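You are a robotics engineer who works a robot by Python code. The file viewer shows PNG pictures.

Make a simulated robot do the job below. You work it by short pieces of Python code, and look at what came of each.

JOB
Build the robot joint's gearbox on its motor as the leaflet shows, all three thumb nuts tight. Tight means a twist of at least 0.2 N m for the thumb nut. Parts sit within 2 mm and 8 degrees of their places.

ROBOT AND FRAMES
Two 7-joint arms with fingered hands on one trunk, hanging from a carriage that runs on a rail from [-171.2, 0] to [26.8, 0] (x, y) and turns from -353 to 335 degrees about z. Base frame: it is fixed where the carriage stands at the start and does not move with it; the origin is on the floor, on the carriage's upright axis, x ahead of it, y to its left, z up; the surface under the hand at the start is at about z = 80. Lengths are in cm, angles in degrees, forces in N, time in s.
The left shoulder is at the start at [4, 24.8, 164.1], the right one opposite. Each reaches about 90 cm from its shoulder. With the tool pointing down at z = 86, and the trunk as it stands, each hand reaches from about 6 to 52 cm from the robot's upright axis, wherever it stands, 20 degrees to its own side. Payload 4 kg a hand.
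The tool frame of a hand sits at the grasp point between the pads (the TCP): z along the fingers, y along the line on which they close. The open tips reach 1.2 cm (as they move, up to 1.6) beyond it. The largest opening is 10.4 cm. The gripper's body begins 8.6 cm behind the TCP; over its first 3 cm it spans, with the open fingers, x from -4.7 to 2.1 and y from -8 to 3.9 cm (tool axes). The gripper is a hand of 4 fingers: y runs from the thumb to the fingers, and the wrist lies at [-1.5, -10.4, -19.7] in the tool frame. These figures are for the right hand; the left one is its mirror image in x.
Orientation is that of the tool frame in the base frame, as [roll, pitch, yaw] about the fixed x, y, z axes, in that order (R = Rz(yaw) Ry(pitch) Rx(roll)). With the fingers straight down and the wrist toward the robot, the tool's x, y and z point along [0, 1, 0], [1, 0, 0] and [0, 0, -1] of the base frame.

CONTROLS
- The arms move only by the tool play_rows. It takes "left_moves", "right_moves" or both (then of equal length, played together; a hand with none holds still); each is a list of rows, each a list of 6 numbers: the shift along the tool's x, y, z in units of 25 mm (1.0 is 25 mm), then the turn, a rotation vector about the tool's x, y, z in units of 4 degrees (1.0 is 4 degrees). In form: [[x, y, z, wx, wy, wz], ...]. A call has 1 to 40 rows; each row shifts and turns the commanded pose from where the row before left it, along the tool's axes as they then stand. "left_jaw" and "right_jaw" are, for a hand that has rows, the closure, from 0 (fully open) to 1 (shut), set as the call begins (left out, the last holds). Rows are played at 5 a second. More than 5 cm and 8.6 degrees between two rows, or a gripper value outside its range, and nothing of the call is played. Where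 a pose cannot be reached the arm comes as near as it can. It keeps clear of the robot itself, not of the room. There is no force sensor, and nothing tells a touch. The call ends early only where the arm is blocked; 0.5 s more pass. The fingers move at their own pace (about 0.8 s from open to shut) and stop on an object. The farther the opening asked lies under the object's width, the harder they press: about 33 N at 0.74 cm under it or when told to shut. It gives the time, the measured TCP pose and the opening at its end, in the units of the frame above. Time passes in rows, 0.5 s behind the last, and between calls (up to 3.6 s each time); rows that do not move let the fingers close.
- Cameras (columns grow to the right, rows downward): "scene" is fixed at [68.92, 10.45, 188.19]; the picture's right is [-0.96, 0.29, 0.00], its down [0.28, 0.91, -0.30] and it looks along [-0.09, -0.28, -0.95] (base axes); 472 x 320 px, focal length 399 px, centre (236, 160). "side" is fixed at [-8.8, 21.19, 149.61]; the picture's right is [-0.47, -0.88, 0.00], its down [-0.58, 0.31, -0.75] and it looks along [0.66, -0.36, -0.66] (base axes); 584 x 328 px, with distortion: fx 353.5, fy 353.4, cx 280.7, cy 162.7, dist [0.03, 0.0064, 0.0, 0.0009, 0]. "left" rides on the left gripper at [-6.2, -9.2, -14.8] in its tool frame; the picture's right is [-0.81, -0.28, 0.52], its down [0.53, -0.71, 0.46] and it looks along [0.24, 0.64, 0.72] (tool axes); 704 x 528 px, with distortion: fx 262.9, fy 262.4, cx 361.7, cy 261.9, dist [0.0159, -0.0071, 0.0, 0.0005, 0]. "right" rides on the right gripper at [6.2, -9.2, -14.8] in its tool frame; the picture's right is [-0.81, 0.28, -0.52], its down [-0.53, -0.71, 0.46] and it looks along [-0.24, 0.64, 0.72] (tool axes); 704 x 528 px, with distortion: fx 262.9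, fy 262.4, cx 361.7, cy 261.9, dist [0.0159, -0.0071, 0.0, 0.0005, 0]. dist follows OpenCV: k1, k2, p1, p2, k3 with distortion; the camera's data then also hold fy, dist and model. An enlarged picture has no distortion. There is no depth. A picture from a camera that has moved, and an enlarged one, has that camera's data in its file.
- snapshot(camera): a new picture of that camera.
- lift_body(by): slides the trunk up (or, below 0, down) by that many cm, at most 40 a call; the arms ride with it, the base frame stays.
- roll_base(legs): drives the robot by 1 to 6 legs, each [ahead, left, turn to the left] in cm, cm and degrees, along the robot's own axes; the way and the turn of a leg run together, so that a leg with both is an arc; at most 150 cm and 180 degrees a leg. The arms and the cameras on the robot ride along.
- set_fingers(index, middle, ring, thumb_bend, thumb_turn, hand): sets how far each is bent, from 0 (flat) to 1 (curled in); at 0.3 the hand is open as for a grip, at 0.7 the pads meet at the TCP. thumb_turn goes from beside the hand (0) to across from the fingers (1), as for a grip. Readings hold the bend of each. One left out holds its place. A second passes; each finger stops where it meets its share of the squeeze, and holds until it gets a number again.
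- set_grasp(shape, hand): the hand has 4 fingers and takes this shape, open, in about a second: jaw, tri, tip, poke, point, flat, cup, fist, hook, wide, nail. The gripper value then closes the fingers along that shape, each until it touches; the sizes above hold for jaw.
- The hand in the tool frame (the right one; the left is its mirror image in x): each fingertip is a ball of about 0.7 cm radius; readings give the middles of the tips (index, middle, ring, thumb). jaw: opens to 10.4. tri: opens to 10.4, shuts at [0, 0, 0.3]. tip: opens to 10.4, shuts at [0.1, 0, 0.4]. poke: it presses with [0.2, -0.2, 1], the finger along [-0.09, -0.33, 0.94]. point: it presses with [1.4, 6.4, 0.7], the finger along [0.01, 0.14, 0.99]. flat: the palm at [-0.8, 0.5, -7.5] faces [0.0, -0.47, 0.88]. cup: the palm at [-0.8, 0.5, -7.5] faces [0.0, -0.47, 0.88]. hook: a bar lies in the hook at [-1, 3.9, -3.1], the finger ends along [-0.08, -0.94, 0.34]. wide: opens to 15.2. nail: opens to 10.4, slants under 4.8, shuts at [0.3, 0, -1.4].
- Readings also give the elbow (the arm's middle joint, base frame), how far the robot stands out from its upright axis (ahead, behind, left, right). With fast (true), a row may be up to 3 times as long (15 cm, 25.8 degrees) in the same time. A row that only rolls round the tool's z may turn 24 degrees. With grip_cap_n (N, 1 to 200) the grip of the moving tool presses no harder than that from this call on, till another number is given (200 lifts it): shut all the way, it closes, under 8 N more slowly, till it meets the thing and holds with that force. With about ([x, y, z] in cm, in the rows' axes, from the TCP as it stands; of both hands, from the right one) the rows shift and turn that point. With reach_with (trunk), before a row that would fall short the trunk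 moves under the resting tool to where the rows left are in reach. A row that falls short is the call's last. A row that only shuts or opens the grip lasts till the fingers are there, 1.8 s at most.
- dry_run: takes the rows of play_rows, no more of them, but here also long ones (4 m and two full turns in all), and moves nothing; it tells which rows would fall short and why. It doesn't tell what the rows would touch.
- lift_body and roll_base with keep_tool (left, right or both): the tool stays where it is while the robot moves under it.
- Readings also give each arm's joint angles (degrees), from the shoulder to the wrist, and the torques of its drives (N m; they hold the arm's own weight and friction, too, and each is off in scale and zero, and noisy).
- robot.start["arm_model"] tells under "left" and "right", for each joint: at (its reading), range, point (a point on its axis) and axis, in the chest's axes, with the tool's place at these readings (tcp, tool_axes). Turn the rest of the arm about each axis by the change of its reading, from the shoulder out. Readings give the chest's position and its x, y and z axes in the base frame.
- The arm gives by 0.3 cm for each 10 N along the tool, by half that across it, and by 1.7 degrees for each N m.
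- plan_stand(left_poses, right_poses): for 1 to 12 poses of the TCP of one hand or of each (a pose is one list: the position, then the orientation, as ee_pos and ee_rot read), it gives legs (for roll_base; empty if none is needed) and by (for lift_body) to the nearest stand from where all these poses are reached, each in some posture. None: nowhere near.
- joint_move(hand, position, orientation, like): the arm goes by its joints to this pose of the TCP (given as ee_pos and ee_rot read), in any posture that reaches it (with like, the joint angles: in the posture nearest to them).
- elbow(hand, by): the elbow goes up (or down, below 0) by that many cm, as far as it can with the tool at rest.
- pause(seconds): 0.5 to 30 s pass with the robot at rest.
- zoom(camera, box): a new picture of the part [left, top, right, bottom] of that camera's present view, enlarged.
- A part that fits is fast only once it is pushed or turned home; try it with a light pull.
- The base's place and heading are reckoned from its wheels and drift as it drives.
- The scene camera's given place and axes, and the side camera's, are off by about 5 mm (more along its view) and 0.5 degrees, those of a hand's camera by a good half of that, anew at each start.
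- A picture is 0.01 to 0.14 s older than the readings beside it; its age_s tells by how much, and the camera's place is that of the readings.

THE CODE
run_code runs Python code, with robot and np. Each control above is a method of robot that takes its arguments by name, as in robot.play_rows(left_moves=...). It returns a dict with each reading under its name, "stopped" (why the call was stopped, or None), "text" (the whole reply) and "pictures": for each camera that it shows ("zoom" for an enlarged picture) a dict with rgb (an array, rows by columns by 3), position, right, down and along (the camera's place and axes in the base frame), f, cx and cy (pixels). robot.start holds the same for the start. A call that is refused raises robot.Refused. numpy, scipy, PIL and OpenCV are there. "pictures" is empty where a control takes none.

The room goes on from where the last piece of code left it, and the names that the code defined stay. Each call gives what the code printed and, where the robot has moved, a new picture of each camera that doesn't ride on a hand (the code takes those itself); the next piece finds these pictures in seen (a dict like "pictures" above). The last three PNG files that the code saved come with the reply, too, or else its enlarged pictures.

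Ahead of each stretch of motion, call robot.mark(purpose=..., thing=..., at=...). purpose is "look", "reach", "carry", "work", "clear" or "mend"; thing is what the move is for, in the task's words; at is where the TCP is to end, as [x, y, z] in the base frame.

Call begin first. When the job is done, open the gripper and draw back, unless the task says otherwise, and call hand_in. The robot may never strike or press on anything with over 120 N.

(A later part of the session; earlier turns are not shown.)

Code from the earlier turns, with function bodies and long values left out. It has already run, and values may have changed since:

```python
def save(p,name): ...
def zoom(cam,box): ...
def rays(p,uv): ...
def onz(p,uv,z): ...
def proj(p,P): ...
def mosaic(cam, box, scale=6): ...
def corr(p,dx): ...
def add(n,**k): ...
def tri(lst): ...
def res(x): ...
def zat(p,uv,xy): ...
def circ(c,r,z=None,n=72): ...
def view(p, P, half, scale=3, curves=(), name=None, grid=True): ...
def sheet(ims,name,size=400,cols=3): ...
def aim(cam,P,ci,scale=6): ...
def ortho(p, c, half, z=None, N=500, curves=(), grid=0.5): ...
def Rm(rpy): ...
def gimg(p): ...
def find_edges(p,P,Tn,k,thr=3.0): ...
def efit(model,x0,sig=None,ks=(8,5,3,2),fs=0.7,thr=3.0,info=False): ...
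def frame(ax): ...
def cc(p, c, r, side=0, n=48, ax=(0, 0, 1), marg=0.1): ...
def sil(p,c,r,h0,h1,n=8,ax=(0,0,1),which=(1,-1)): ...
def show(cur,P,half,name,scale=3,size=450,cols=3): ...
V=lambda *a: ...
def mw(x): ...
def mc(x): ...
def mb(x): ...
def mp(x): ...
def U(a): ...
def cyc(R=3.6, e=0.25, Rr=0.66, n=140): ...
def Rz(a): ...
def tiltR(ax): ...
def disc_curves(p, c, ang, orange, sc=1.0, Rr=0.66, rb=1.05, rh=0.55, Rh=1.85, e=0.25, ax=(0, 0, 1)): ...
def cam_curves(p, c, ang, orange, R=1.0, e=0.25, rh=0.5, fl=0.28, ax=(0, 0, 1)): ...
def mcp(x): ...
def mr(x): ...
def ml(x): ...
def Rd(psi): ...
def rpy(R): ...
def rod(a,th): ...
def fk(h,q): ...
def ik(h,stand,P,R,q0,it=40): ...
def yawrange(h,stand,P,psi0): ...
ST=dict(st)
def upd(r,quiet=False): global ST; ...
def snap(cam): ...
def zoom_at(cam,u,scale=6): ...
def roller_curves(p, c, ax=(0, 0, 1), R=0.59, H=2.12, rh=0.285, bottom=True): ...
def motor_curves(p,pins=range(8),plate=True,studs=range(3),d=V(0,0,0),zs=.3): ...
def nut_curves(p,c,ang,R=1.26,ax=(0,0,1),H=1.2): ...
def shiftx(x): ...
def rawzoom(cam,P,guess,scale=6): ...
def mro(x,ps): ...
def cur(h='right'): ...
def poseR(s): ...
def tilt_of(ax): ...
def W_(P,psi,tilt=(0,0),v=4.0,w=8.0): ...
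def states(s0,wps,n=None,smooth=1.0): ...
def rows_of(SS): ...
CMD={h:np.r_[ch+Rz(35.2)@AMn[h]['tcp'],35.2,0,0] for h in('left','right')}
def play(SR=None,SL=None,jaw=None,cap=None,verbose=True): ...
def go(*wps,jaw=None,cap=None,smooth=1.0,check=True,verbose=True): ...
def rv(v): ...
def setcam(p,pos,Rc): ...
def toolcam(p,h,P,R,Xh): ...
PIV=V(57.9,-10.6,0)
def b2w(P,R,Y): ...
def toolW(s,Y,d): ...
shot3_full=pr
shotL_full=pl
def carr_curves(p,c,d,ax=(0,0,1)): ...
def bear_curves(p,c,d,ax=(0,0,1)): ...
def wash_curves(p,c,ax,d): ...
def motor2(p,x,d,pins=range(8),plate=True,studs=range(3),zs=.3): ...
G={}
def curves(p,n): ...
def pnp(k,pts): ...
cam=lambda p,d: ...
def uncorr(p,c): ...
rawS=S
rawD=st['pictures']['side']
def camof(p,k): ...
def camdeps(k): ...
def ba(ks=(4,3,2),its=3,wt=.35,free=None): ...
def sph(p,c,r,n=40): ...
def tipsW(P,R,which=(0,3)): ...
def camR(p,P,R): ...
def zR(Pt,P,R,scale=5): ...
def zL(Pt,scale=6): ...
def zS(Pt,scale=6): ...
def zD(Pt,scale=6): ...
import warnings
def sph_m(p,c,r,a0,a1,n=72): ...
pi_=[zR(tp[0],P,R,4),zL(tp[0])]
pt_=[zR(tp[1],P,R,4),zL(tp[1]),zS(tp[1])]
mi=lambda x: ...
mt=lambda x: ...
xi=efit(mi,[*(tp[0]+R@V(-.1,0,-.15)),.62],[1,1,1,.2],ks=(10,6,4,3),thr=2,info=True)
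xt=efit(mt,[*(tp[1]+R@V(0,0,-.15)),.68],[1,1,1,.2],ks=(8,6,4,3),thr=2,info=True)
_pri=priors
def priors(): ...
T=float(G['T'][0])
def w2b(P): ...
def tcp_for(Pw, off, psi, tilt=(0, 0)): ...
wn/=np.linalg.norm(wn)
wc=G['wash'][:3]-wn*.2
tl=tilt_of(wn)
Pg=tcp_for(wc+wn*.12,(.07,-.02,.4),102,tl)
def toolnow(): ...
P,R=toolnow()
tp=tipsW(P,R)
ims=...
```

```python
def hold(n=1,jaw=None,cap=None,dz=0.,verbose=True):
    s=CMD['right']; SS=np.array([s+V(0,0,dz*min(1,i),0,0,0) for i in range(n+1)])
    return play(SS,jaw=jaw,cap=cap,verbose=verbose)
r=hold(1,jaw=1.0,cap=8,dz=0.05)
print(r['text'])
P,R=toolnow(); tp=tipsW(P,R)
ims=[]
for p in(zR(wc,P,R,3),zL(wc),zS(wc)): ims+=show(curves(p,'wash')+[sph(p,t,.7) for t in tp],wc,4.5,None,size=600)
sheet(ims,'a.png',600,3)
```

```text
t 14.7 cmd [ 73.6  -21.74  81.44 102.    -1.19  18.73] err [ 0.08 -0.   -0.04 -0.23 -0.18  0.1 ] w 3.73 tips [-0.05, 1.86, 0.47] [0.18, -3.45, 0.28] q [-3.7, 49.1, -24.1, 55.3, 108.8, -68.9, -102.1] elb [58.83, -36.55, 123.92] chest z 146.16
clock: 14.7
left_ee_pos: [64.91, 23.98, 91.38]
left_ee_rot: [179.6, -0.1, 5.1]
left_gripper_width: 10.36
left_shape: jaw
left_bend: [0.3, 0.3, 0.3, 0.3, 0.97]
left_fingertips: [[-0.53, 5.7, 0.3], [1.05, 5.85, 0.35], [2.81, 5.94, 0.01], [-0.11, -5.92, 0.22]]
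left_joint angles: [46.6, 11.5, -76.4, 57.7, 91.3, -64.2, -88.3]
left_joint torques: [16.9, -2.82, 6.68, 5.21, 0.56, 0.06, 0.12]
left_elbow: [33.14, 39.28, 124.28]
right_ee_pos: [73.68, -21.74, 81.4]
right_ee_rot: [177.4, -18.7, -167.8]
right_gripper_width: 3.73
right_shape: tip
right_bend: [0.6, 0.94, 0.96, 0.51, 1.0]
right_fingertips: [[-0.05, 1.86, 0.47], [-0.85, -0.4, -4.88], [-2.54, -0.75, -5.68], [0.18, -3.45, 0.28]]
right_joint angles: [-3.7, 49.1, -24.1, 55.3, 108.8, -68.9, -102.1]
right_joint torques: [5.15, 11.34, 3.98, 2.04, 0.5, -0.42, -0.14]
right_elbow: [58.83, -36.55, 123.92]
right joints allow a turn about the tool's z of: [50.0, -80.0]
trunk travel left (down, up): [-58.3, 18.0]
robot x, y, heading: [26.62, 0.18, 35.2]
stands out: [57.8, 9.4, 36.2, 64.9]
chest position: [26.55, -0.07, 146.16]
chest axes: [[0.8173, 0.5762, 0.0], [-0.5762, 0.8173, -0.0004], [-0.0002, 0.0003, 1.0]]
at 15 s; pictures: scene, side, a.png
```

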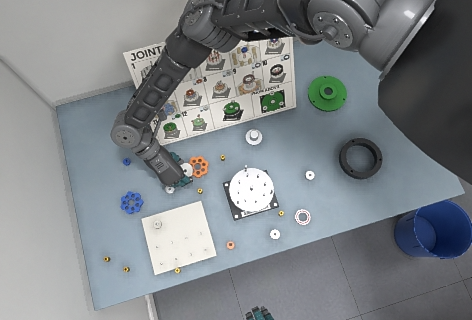

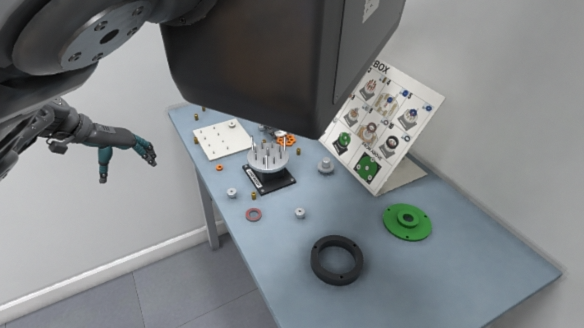

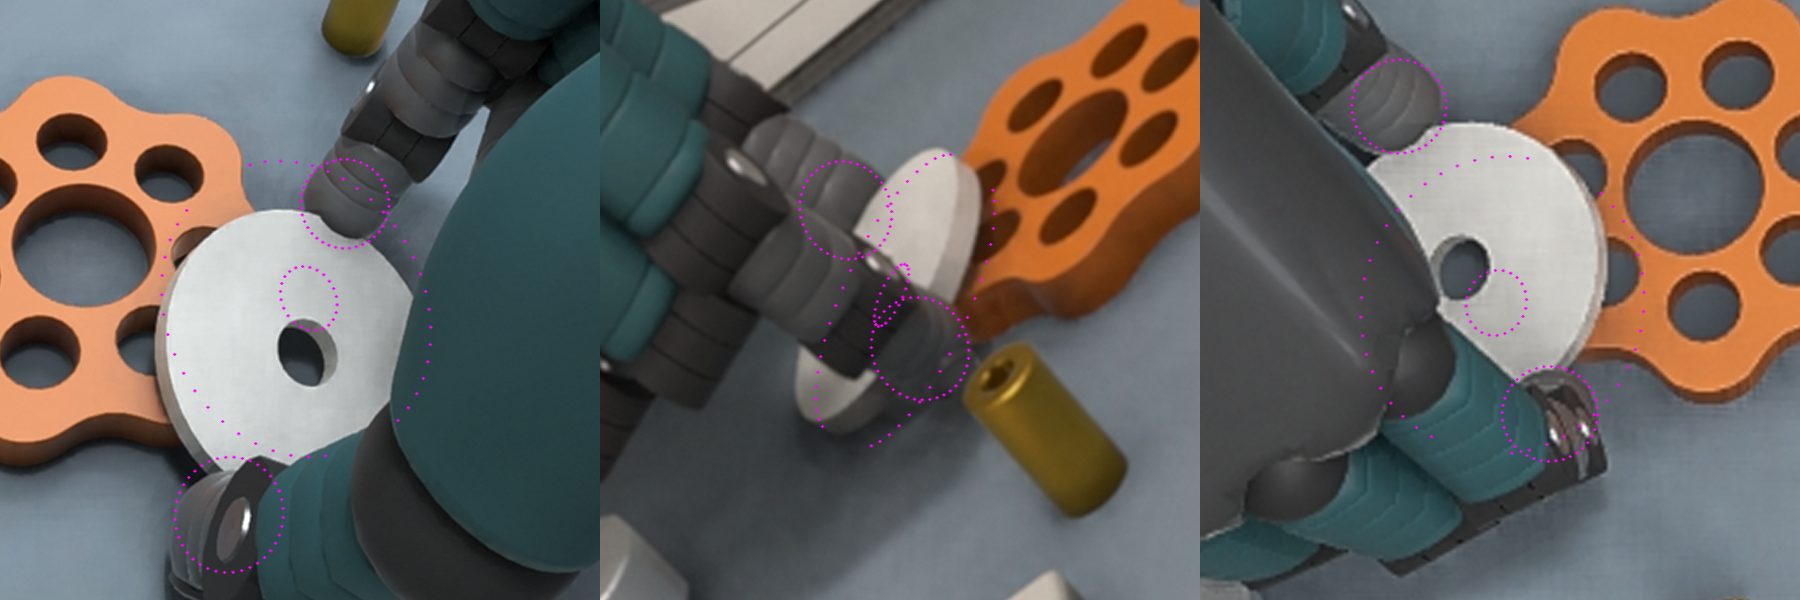

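```python
pw=[zR(wc,P,R,3),zL(wc),zS(wc)]
c0=tri([(pw[0],proj(pw[0],wc)+(np.array((307,352))-300)/600*2*int(4.5*pw[0]['f']/((wc-pw[0]['position'])@pw[0]['along']))),(pw[2],proj(pw[2],wc)+(np.array((260,268))-300)/600*2*int(4.5*pw[2]['f']/((wc-pw[2]['position'])@pw[2]['along'])))]); print(c0)
md=lambda x:sum([wash_curves(p,x[:3],(x[3],x[4],1),G['d_w']) for p in pw],[])
x=efit(md,[*c0,.34,.02],[.5,.5,.5,.2,.2],ks=(12,8,5,3,2),info=True); print(x)
n_=V(x[3],x[4],1); n_/=np.linalg.norm(n_); c_=x[:3]-.2*n_
print('tool',R.T@(c_-P),R.T@n_)
for t in tp:
    d=t-c_; print('height over mid plane',d@n_,'radial',np.linalg.norm(d-n_*(d@n_)),'z over table',t[2]-T)
show(md(x),c_,3.5,'a.png',size=600)
```

```text
[ 73.8387033  -22.38004519  80.87735387]
  n 147 of 197 med 0.25 inl 0.83 sd [0.005 0.005 0.008 0.008 0.005]
[ 73.83147561 -22.42948464  80.99860079   0.29392817   0.00158185]
tool [-0.20139253 -0.80794139  0.55876787] [ 0.04400131 -0.01003954 -0.99898103]
height over mid plane 0.0685539862615455 radial 2.672828283094382 z over table 1.0315325646281792
height over mid plane 0.3217906340194029 radial 2.664600587133092 z over table 1.035706900877031
at 15 s; pictures: a.png
```

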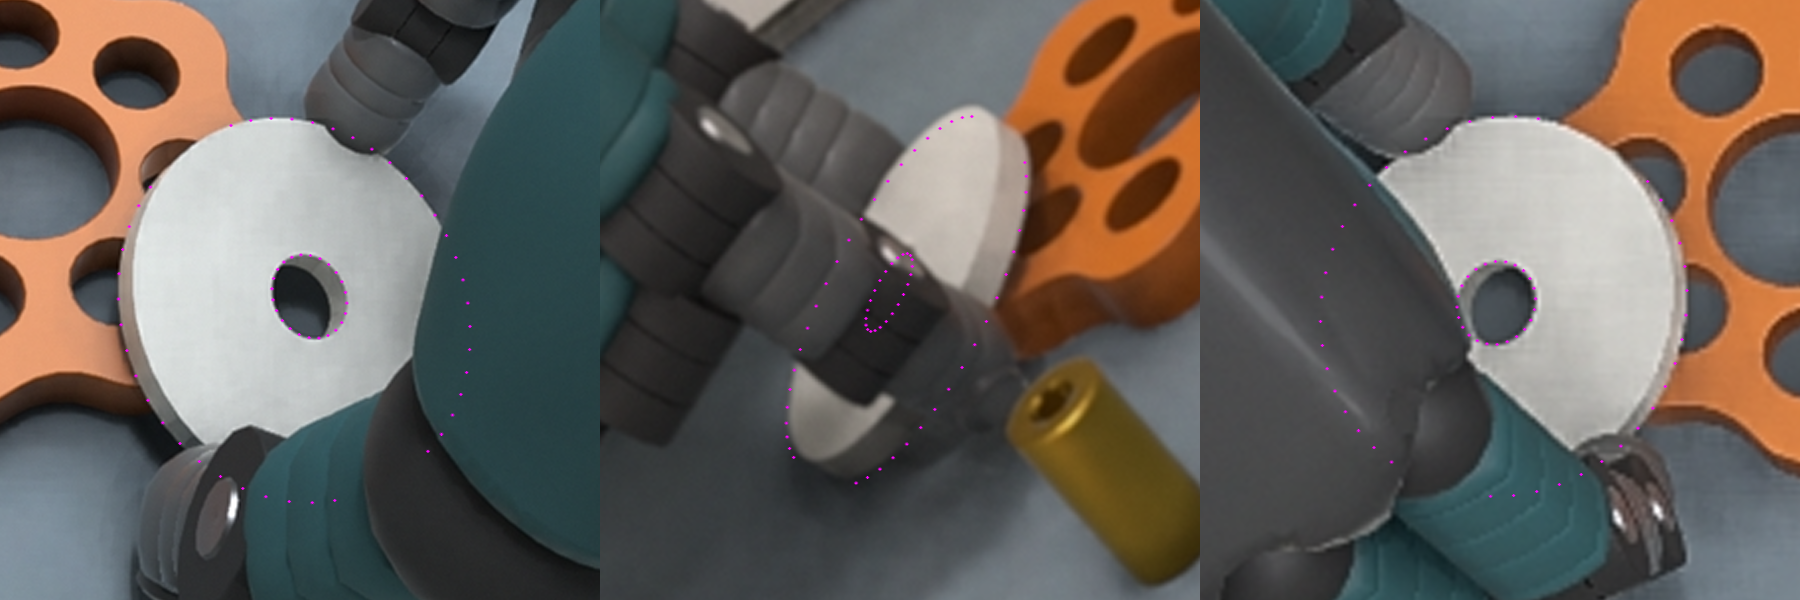

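```python
robot.mark(purpose='carry',thing='washer',at=[58.3,-10.5,89])
s=CMD['right']
r=go(W_(s[:3]+[0.2,0,2.0],102,tl,v=0.8))
P,R=toolnow(); tp=tipsW(P,R); cc0=P+R@V(-.2,-.6,.45)
pw=[zR(cc0,P,R,3),zL(cc0),zS(cc0)]
ims=[]
for p in pw: ims+=show(wash_curves(p,P+R@V(-.2,-.8,.36),R@V(.044,-.01,-1),G['d_w'])+[sph(p,t,.7) for t in tp],cc0,4.5,None,size=600)
sheet(ims,'a.png',600,3)
```

```text
t 16.2 cmd [ 73.8  -21.74  83.44 102.    -1.19  18.73] err [ 0.07  0.07 -0.1  -0.16 -0.01  0.14] w 1.8 tips [0.24, 0.83, 0.34] [0.15, -1.89, 0.21] q [-6.7, 52.0, -22.3, 60.7, 110.0, -68.6, -99.5] elb [58.67, -38.01, 124.87] chest z 146.16
at 16 s; pictures: scene, side, a.png
```

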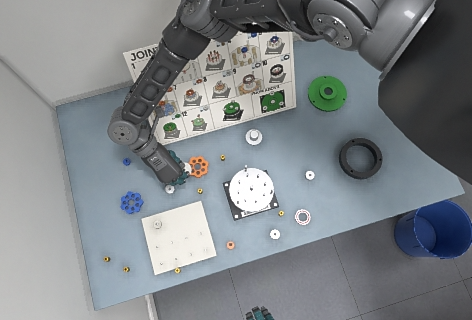

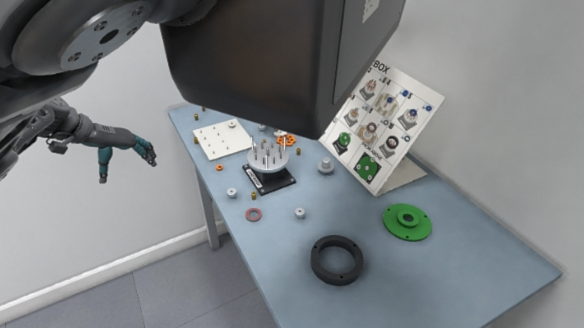

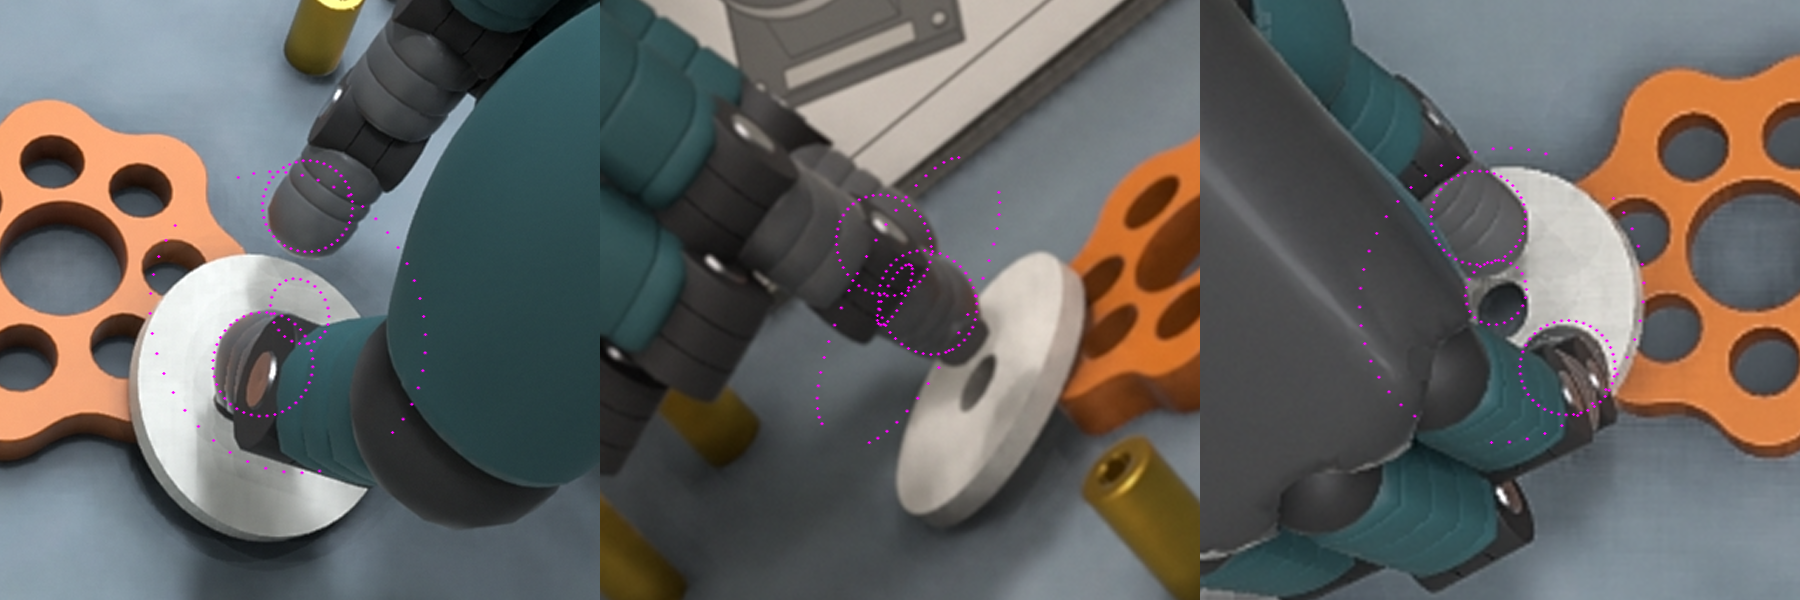

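```python
robot.mark(purpose='mend',thing='washer',at=[73.8,-22.4,81])
r=upd(robot.set_grasp(shape='nail',hand='right')); print(r['right_gripper_width'],r['right_fingertips'],r['right_bend'])
P,R=toolnow(); tp=tipsW(P,R); cc0=V(73.8,-22.4,81)
pw=[zR(cc0,P,R,3),zL(cc0),zS(cc0),zD(cc0)]
md=lambda x:sum([wash_curves(p,x[:3],(x[3],x[4],1),G['d_w']) for p in pw],[])
x=efit(md,[73.83,-22.4,81,.29,.0],[.5,.5,.5,.2,.2],ks=(12,8,5,3,2),info=True); print(x)
md2=lambda x:sum([disc_curves(p,x[:3],x[3],1,*G['d_d']) for p in pw],[])
x2=efit(md2,G['odisc'],[.3,.3,.1,3],ks=(8,5,3,2),info=True); print(x2,G['odisc'])
show(md(x)+md2(x2),cc0,5,'a.png',size=600,cols=2)
```

```text
9.63 [[-0.03, 5.49, 0.38], [-0.77, -0.41, -4.73], [-2.48, -0.66, -5.46], [-0.07, -5.73, 0.26]] [0.33, 0.93, 0.95, 0.32, 0.97]
  n 212 of 263 med 0.53 inl 0.75 sd [0.007 0.007 0.007 0.006 0.005]
[ 74.16990561 -22.74621393  80.99877079   0.26884912   0.0165493 ]
  n 993 of 1136 med 0.45 inl 0.81 sd [0.003 0.003 0.003 0.101]
[ 70.16787086 -22.63667125  80.84327502 182.25580553] [ 70.17429774 -22.65724078  80.79694649 182.27156192]
at 18 s; pictures: scene, side, a.png
```

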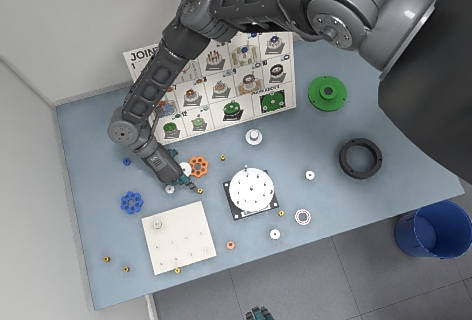

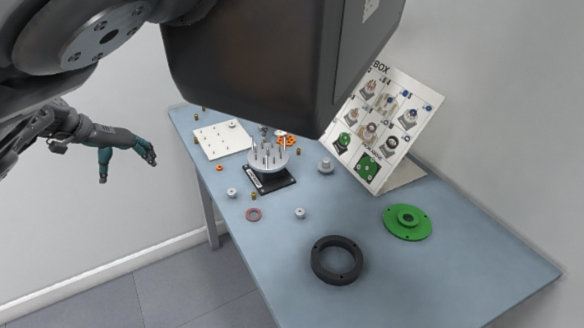

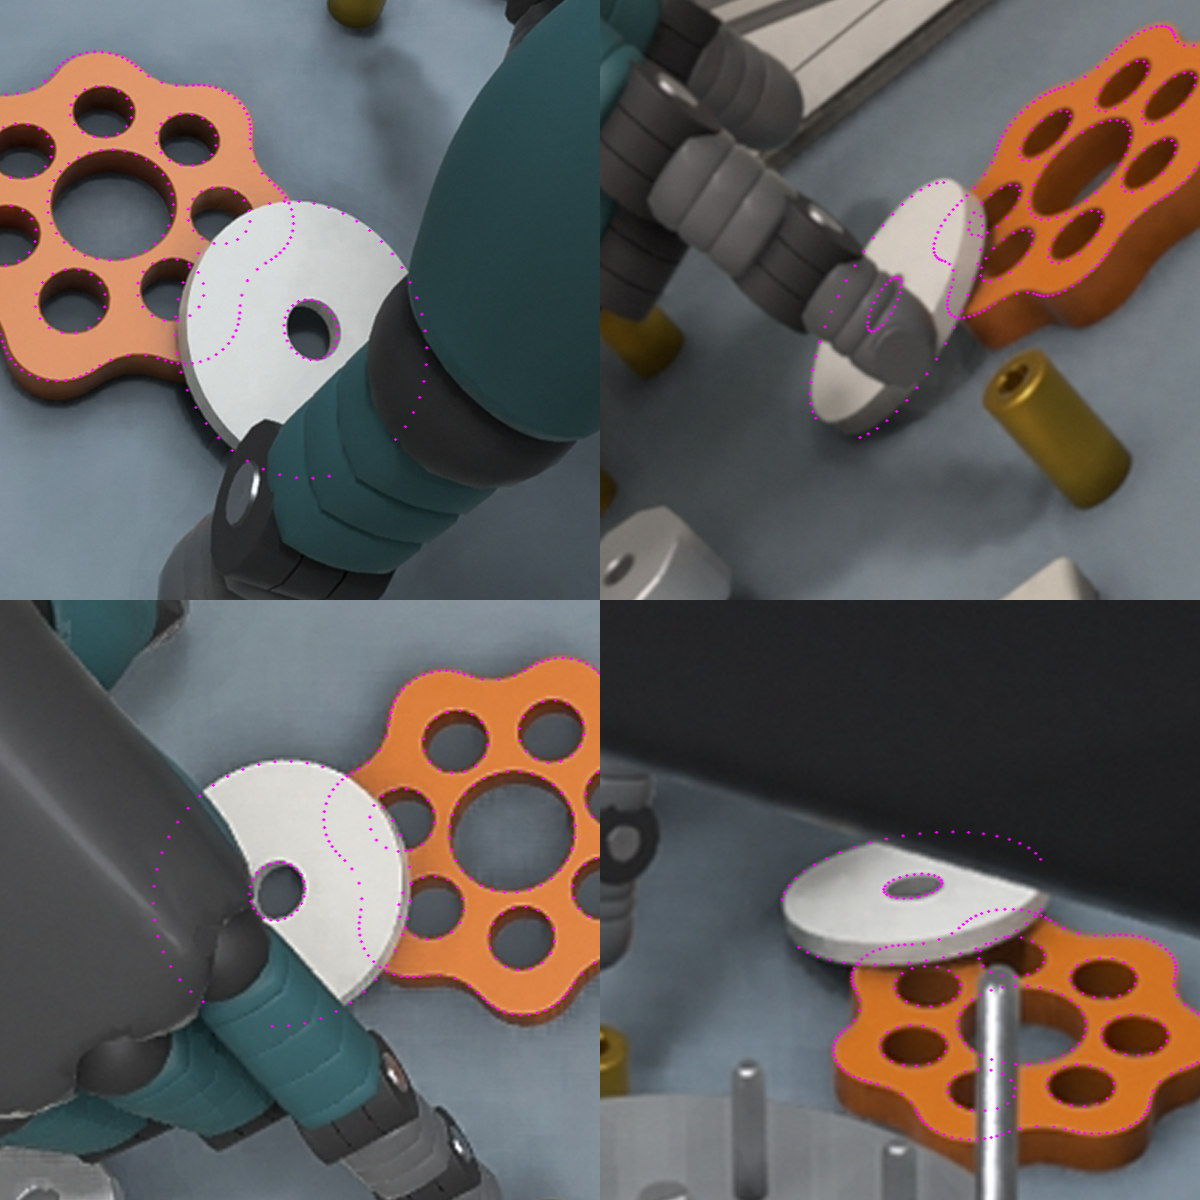

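```python
G['wash']=x.copy(); G['wash'][2]-=.02
wn=V(x[3],x[4],1); wn/=np.linalg.norm(wn); wc=G['wash'][:3]-wn*.2; print(wc)
Ph=tcp_for(V(wc[0],wc[1],T+2.9),(.1,0,0),93)
r=go(W_(Ph,93,v=1.5,w=6),jaw=0.5,cap=20)
print(r['right_bend'],r['right_fingertips'])
P,R=toolnow(); tp=tipsW(P,R)
ims=[]
for t in tp:
    for p in(zR(t,P,R,4),zL(t),zS(t)):
        ims+=show([sph(p,t,.7)],t,2.5,None,size=500)
sheet(ims,'a.png',500,3)
```

```text
[ 74.11798628 -22.74940988  80.7856538 ]
t 21.6 cmd [ 74.21 -22.81  82.93  93.     0.     0.  ] err [ 0.11  0.15 -0.05 -0.1  -0.21  0.19] w 5.3 tips [0.05, 2.74, -1.07] [0.02, -3.01, -0.99] q [-28.3, 56.2, -12.0, 78.8, 114.4, -40.4, -102.9] elb [54.32, -43.36, 128.15] chest z 146.06
[0.61, 0.94, 0.96, 0.37, 1.0] [[0.05, 2.74, -1.07], [-0.84, -0.42, -4.81], [-2.52, -0.65, -5.64], [0.02, -3.01, -0.99]]
at 22 s; pictures: scene, side, a.png
```

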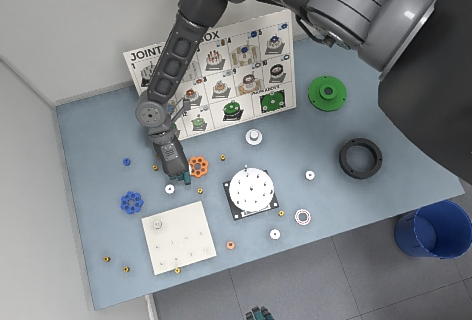

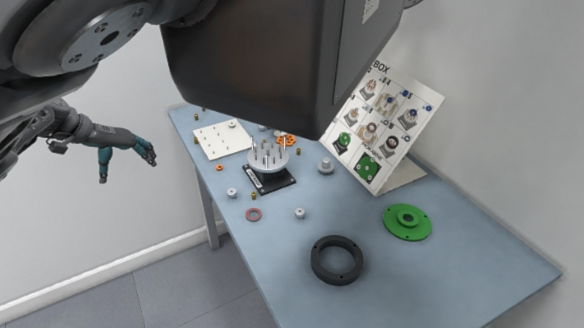

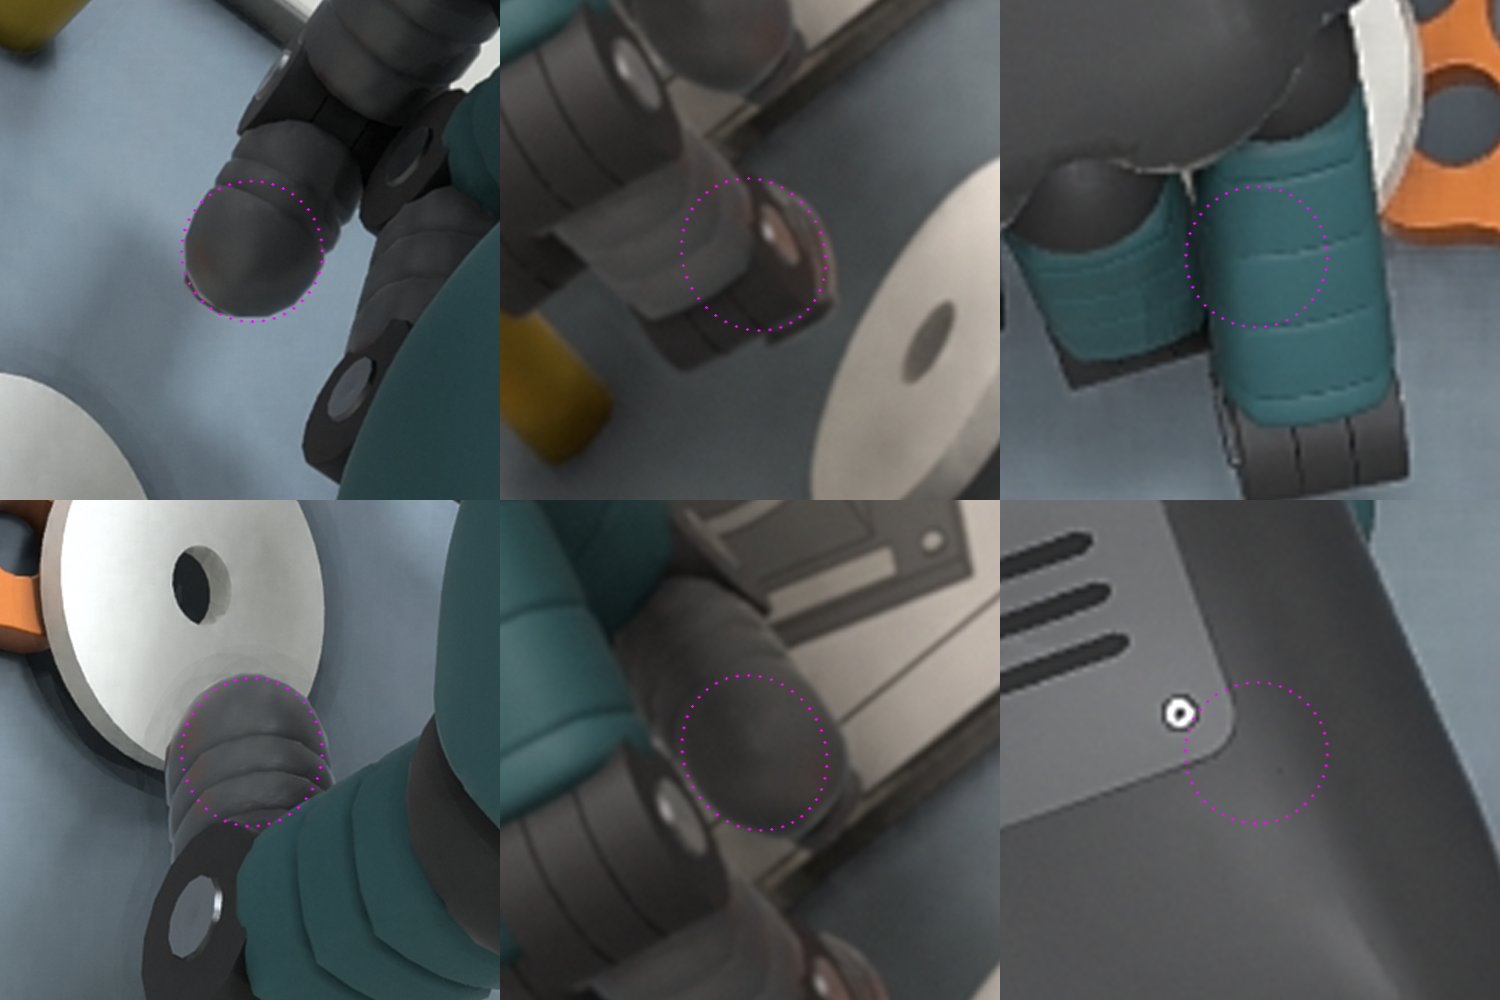

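```python
def unview(p,Pc,half,size,xy):
    u=proj(p,Pc); dist=(np.array(Pc)-p['position'])@p['along']; h=int(half*p['f']/dist); sc=size/(2*h)
    return np.array([int(u[0])-h,int(u[1])-h])+(np.array(xy,float)-(sc-1)/2)/sc
a,b=zR(tp[0],P,R,4),zL(tp[0])
dip=tri([(a,unview(a,tp[0],2.5,500,(258,75))),(b,unview(b,tp[0],2.5,500,(278,238)))]); print('index DIP cap',R.T@(dip-P))
a2=zR(tp[1],P,R,4); d=rays(a2,unview(a2,tp[1],2.5,500,(195,415)))[0]; o=R.T@(a2['position']-P); d=R.T@d
for xx in(.9,1.05,1.2): print('thumb IP cap',o+d*(xx-o[0])/d[0])
b2=zL(tp[1])
for xy in((355,290),(310,345),(335,325)):
    d=R.T@rays(b2,unview(b2,tp[1],2.5,500,xy))[0]; o=R.T@(b2['position']-P)
    print([np.round(o+d*(yy-o[1])/d[1],2) for yy in(-3.0,-2.7,-2.4)])
mid=(tp[0]+tp[1])/2
ims=[view(zR(mid,P,R,2.2),mid,6,2),view(zL(mid),mid,6,3),view(zD(wc),wc+[0,0,1],6,4)]
sheet(ims,'a.png',650,3)
```

```text
index DIP cap [ 0.77104937  4.2936064  -1.64913621]
thumb IP cap [ 0.9        -5.2817503  -2.83146966]
thumb IP cap [ 1.05       -5.39161288 -3.16440886]
thumb IP cap [ 1.2        -5.50147546 -3.49734805]
[array([ 0.54, -3.  , -0.1 ]), array([ 0.6 , -2.7 , -0.22]), array([ 0.67, -2.4 , -0.33])]
[array([-0.18, -3.  ,  0.03]), array([-0.11, -2.7 , -0.09]), array([-0.04, -2.4 , -0.2 ])]
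[array([ 0.15, -3.  ,  0.03]), array([ 0.22, -2.7 , -0.08]), array([ 0.28, -2.4 , -0.2 ])]
at 22 s; pictures: a.png
```

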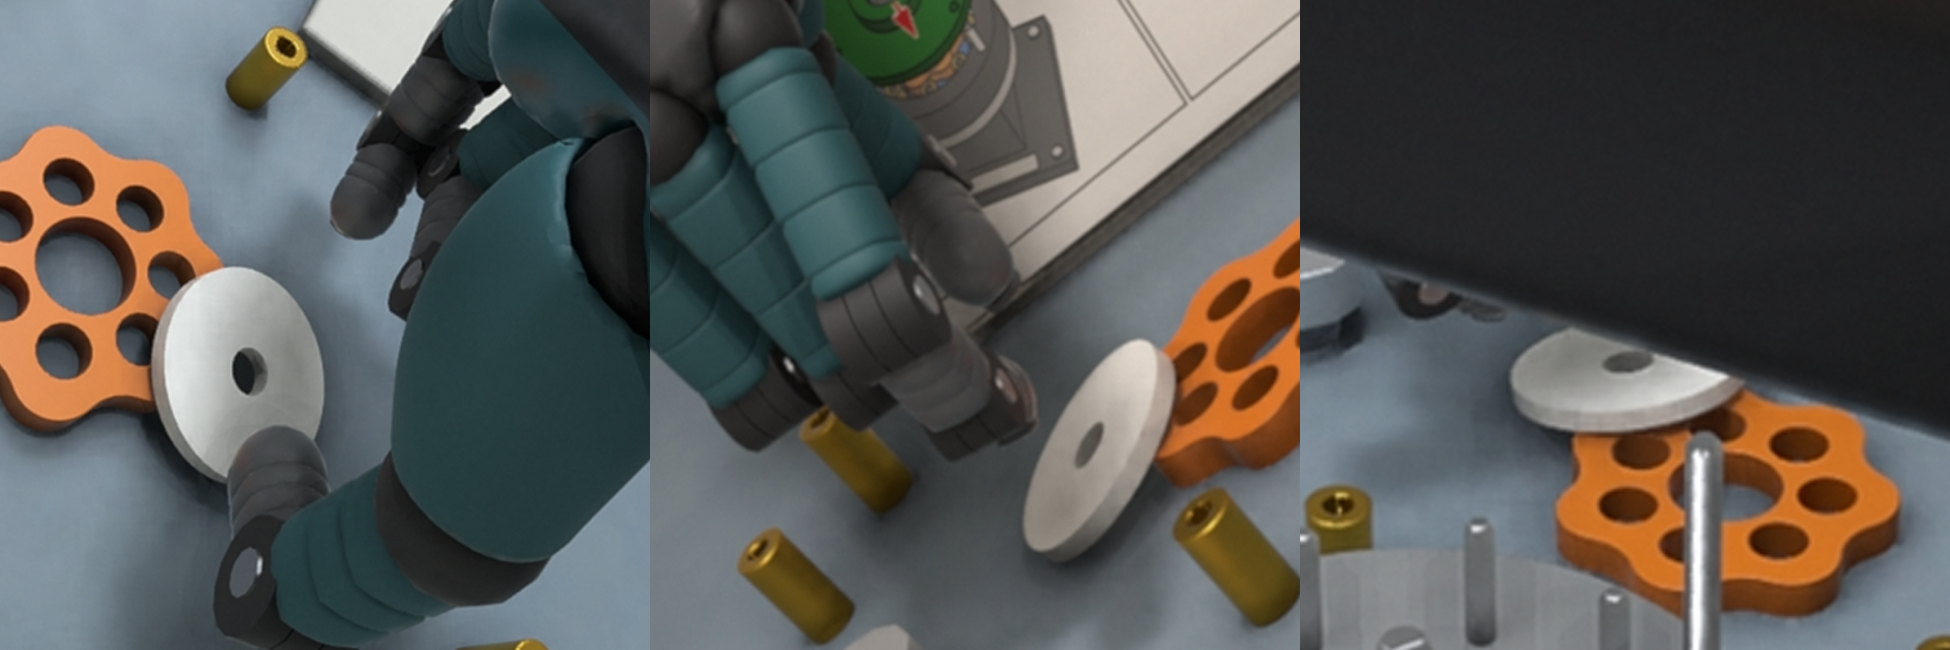

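```python
tl=tilt_of(wn)
Ph=tcp_for(wc+wn*1.3,(.15,-.1,-.6),93,tl)
r=go(W_(Ph,93,tl,v=1.0,w=6),jaw=0.545,cap=20)
print(r['right_bend'],r['right_fingertips'])
P,R=toolnow(); tp=tipsW(P,R); mid=(tp[0]+tp[1])/2
ims=[]
for p in(zR(mid,P,R,3),zL(mid),zS(mid),zD(mid)): ims+=show(curves(p,'wash')+[sph(p,t,.7) for t in tp],mid-[0,0,1],4.5,None,size=700)
sheet(ims,'a.png',700,2)
```

```text
t 22.9 cmd [ 74.43 -22.7   81.42  93.    -0.93  15.05] err [-0.12  0.03  0.01 -0.07 -0.04  0.12] w 4.76 tips [0.07, 3.14, -1.47] [0.06, -3.22, -1.39] q [-11.2, 52.3, -21.0, 62.2, 112.4, -58.4, -97.0] elb [57.58, -39.1, 125.33] chest z 146.06
[0.6, 0.93, 0.95, 0.38, 1.0] [[0.07, 3.14, -1.47], [-0.94, -0.42, -4.7], [-2.53, -0.72, -5.6], [0.06, -3.22, -1.39]]
at 23 s; pictures: scene, side, a.png
```

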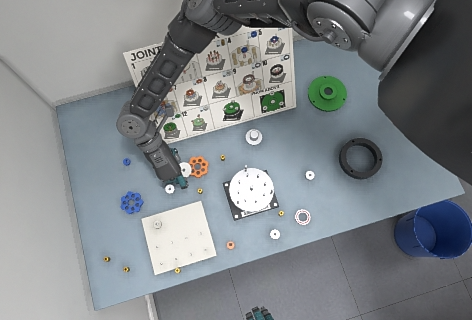

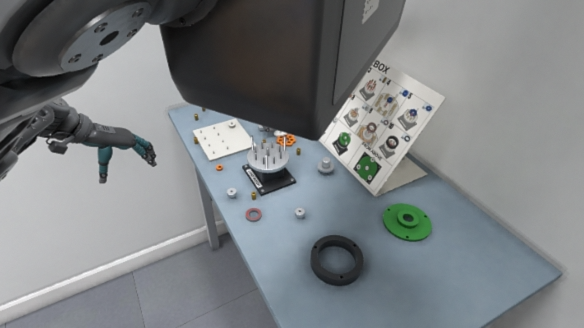

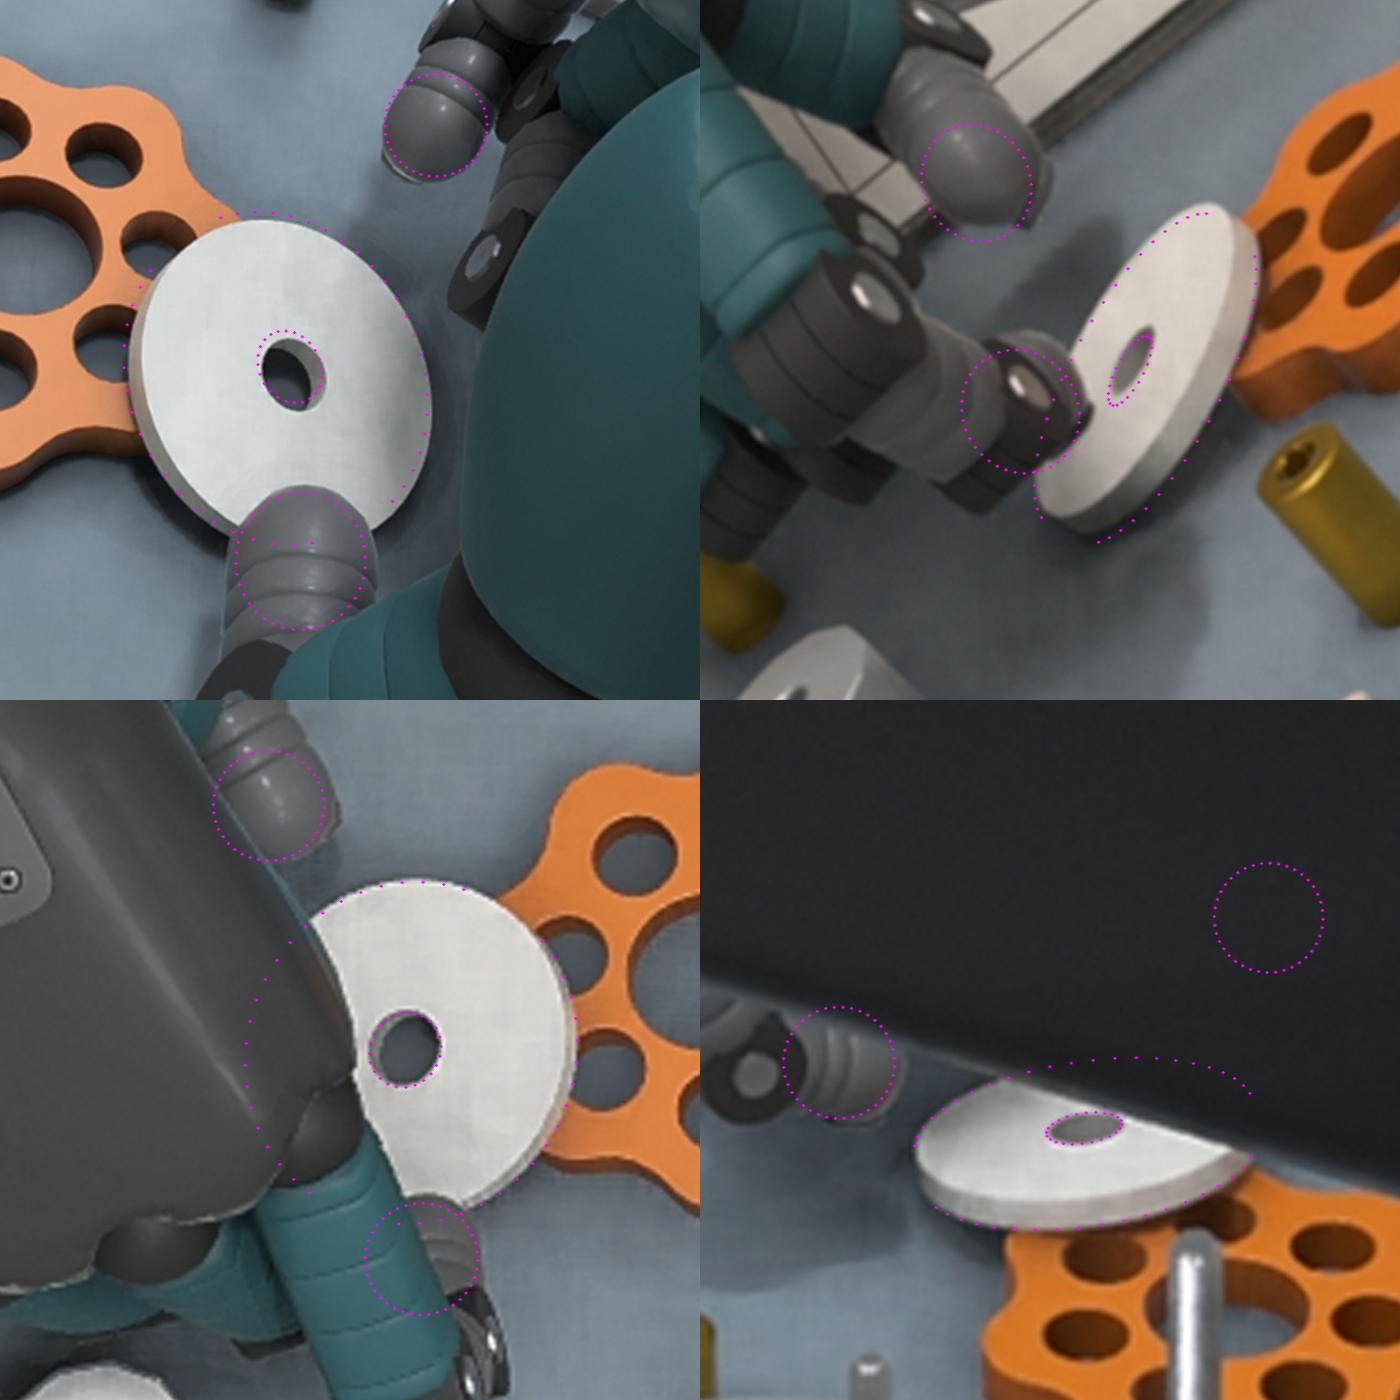

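```python
DR=np.zeros(6)
def locR(items,ks=(12,8,5,3,2),sig=(.15,.15,.15,.15,.15,.15),d0=None,info=True):
    # items: (point to aim at, zoom factor, function pic -> curves); fits where the right tool really is
    global DR
    s=CMD['right']; P,R=toolW(s,G['Y'],np.zeros(6))
    zs=[zR(Pt,P,R,sc) for Pt,sc,f in items]
    md=lambda d:sum([f(camR(z,*toolW(s,G['Y'],d))) for z,(Pt,sc,f) in zip(zs,items)],[])
    sg=np.array(sig); d0=np.zeros(6) if d0 is None else d0
    DR=efit(md,d0,sg,ks=ks,info=info); locR.last=md(DR)
    if info: print('DR',np.round(DR,3))
    return toolW(s,G['Y'],DR)
def part(n,sc=5,dz=0): return (G[n][:3]+[0,0,dz],sc,lambda p:curves(p,n))
P,R=locR([part('wash',4),part('odisc',4),part('motor',4,2),part('r3'),part('r4')])
print('washer in tool',R.T@(wc-P))
Pg=tcp_for(wc+wn*.37,(.06,-.04,-1.43),93,tl)-DR[:3]; print(Pg)
r=go(W_(Pg,93,tl,v=.6))
P,R=locR([part('wash',4),part('odisc',4),part('motor',4,2),part('r3'),part('r4')]); tp=tipsW(P,R); print('washer in tool',R.T@(wc-P),[t[2]-T for t in tp])
ims=[]
for p in(zR(wc,P,R,3),zL(wc),zS(wc),zD(wc)): ims+=show(curves(p,'wash')+[sph(p,t,.7) for t in tp],wc,4.5,None,size=600)
sheet(ims,'a.png',600,2)
```

```text
n 622 of 701 med 0.34 inl 0.91 sd [0.002 0.004 0.007 0.024 0.022 0.016]
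DR [-0.093 -0.003  0.065  0.004 -0.01  -0.159]
washer in tool [ 0.04276243 -0.10267208  0.73863748]
[ 73.98526746 -22.78838866  79.68119559]
t 24.2 cmd [ 73.99 -22.79  79.68  93.    -0.93  15.05] err [ 0.09  0.02 -0.18 -0.07 -0.04  0.02] w 4.76 tips [0.07, 3.14, -1.47] [0.06, -3.22, -1.39] q [-9.0, 49.4, -21.7, 57.7, 111.3, -58.9, -99.6] elb [57.16, -37.7, 123.86] chest z 146.06
  n 577 of 701 med 0.34 inl 0.91 sd [0.002 0.004 0.006 0.023 0.021 0.015]
DR [-0.061  0.011 -0.015 -0.004 -0.052 -0.15 ]
washer in tool [ 0.1114033  -0.05219104 -1.12878924] [np.float64(1.0640529365667675), np.float64(0.9999989016360047)]
at 24 s; pictures: scene, side, a.png
```

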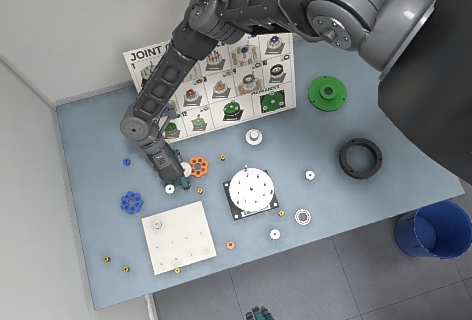

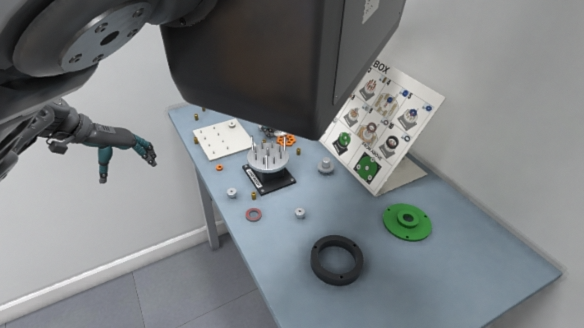

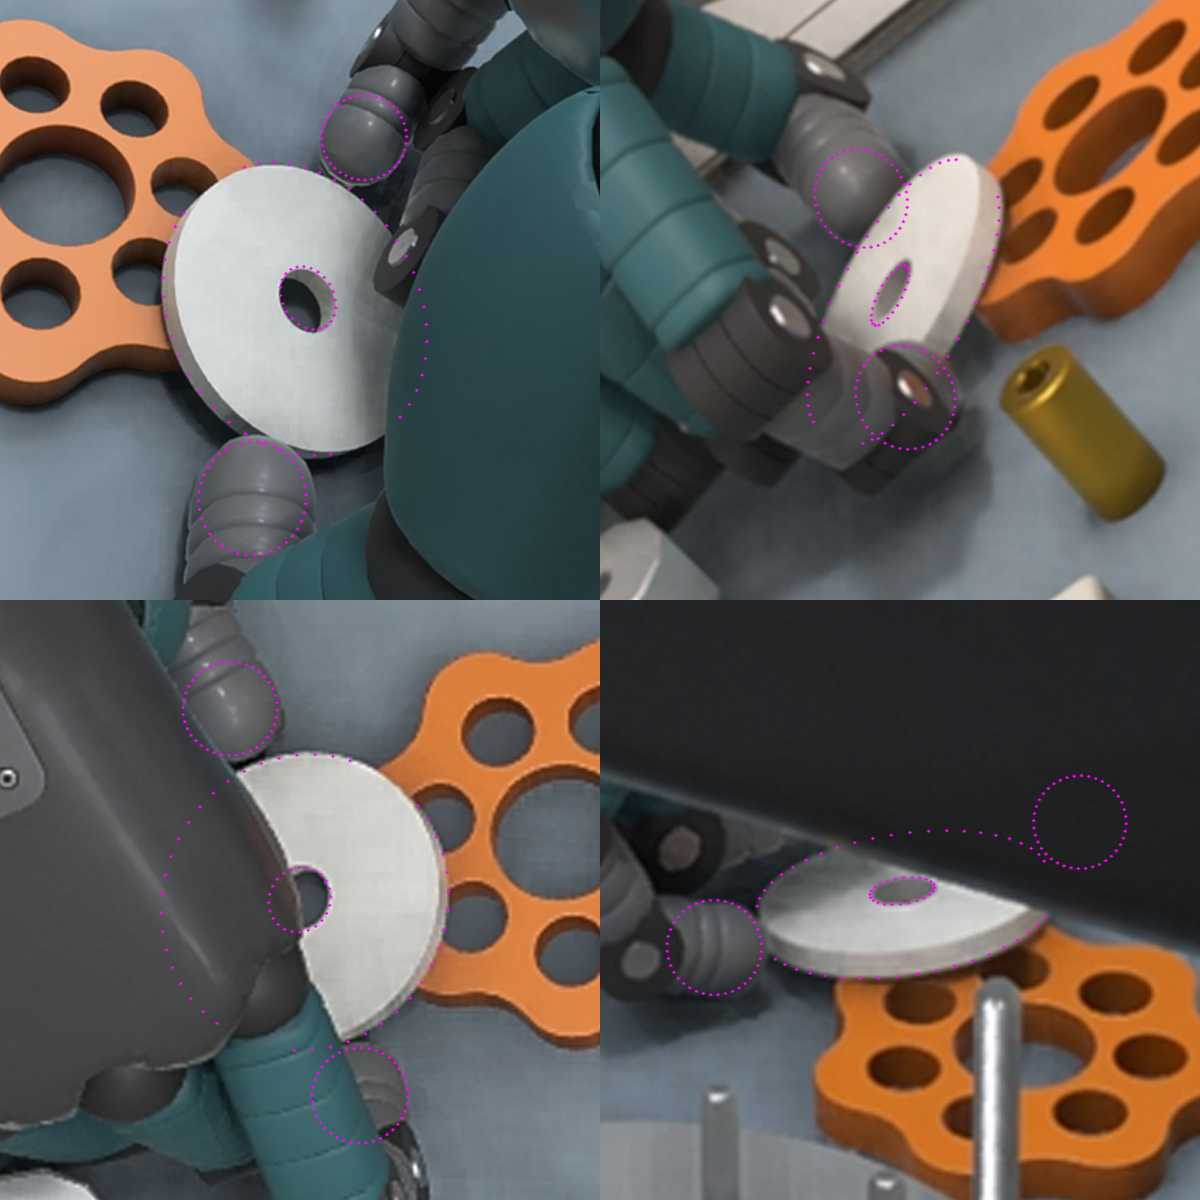

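```python
r=hold(1,jaw=1.0,cap=5)
P,R=toolW(CMD['right'],G['Y'],DR); tp=tipsW(P,R)
ims=[]
for p in(zR(wc,P,R,3),zL(wc)): ims+=show(curves(p,'wash')+[sph(p,t,.7) for t in tp],wc,4.5,None,size=600)
if r['right_gripper_width']>3.5:
    robot.mark(purpose='carry',thing='washer',at=[58.3,-10.5,88])
    r=go(W_(CMD['right'][:3]+[0.2,0,2.0],93,tl,v=0.8))
    P,R=toolW(CMD['right'],G['Y'],DR); tp=tipsW(P,R); c_=P+R@V(.1,-.05,-1.3)
    for p in(zR(c_,P,R,3),zL(c_)): ims+=show(wash_curves(p,c_,-R[:,2],G['d_w'])+[sph(p,t,.7) for t in tp],c_,4.5,None,size=600)
sheet(ims,'a.png',600,2)
```

```text
t 25.3 cmd [ 73.99 -22.79  79.68  93.    -0.93  15.05] err [ 0.09 -0.01 -0.16 -0.06 -0.14  0.02] w 4.03 tips [0.05, 2.73, -1.46] [0.08, -2.76, -1.47] q [-9.1, 49.5, -21.7, 57.8, 111.3, -58.9, -99.6] elb [57.16, -37.7, 123.86] chest z 146.06
t 26.8 cmd [ 74.19 -22.79  81.68  93.    -0.93  15.05] err [ 0.02  0.14  0.14 -0.06 -0.14  0.02] w 3.69 tips [0.21, 2.56, -1.36] [0.09, -2.7, -1.41] q [-12.5, 52.7, -20.1, 63.7, 112.2, -58.1, -96.5] elb [57.19, -39.5, 125.37] chest z 146.06
at 27 s; pictures: scene, side, a.png
```

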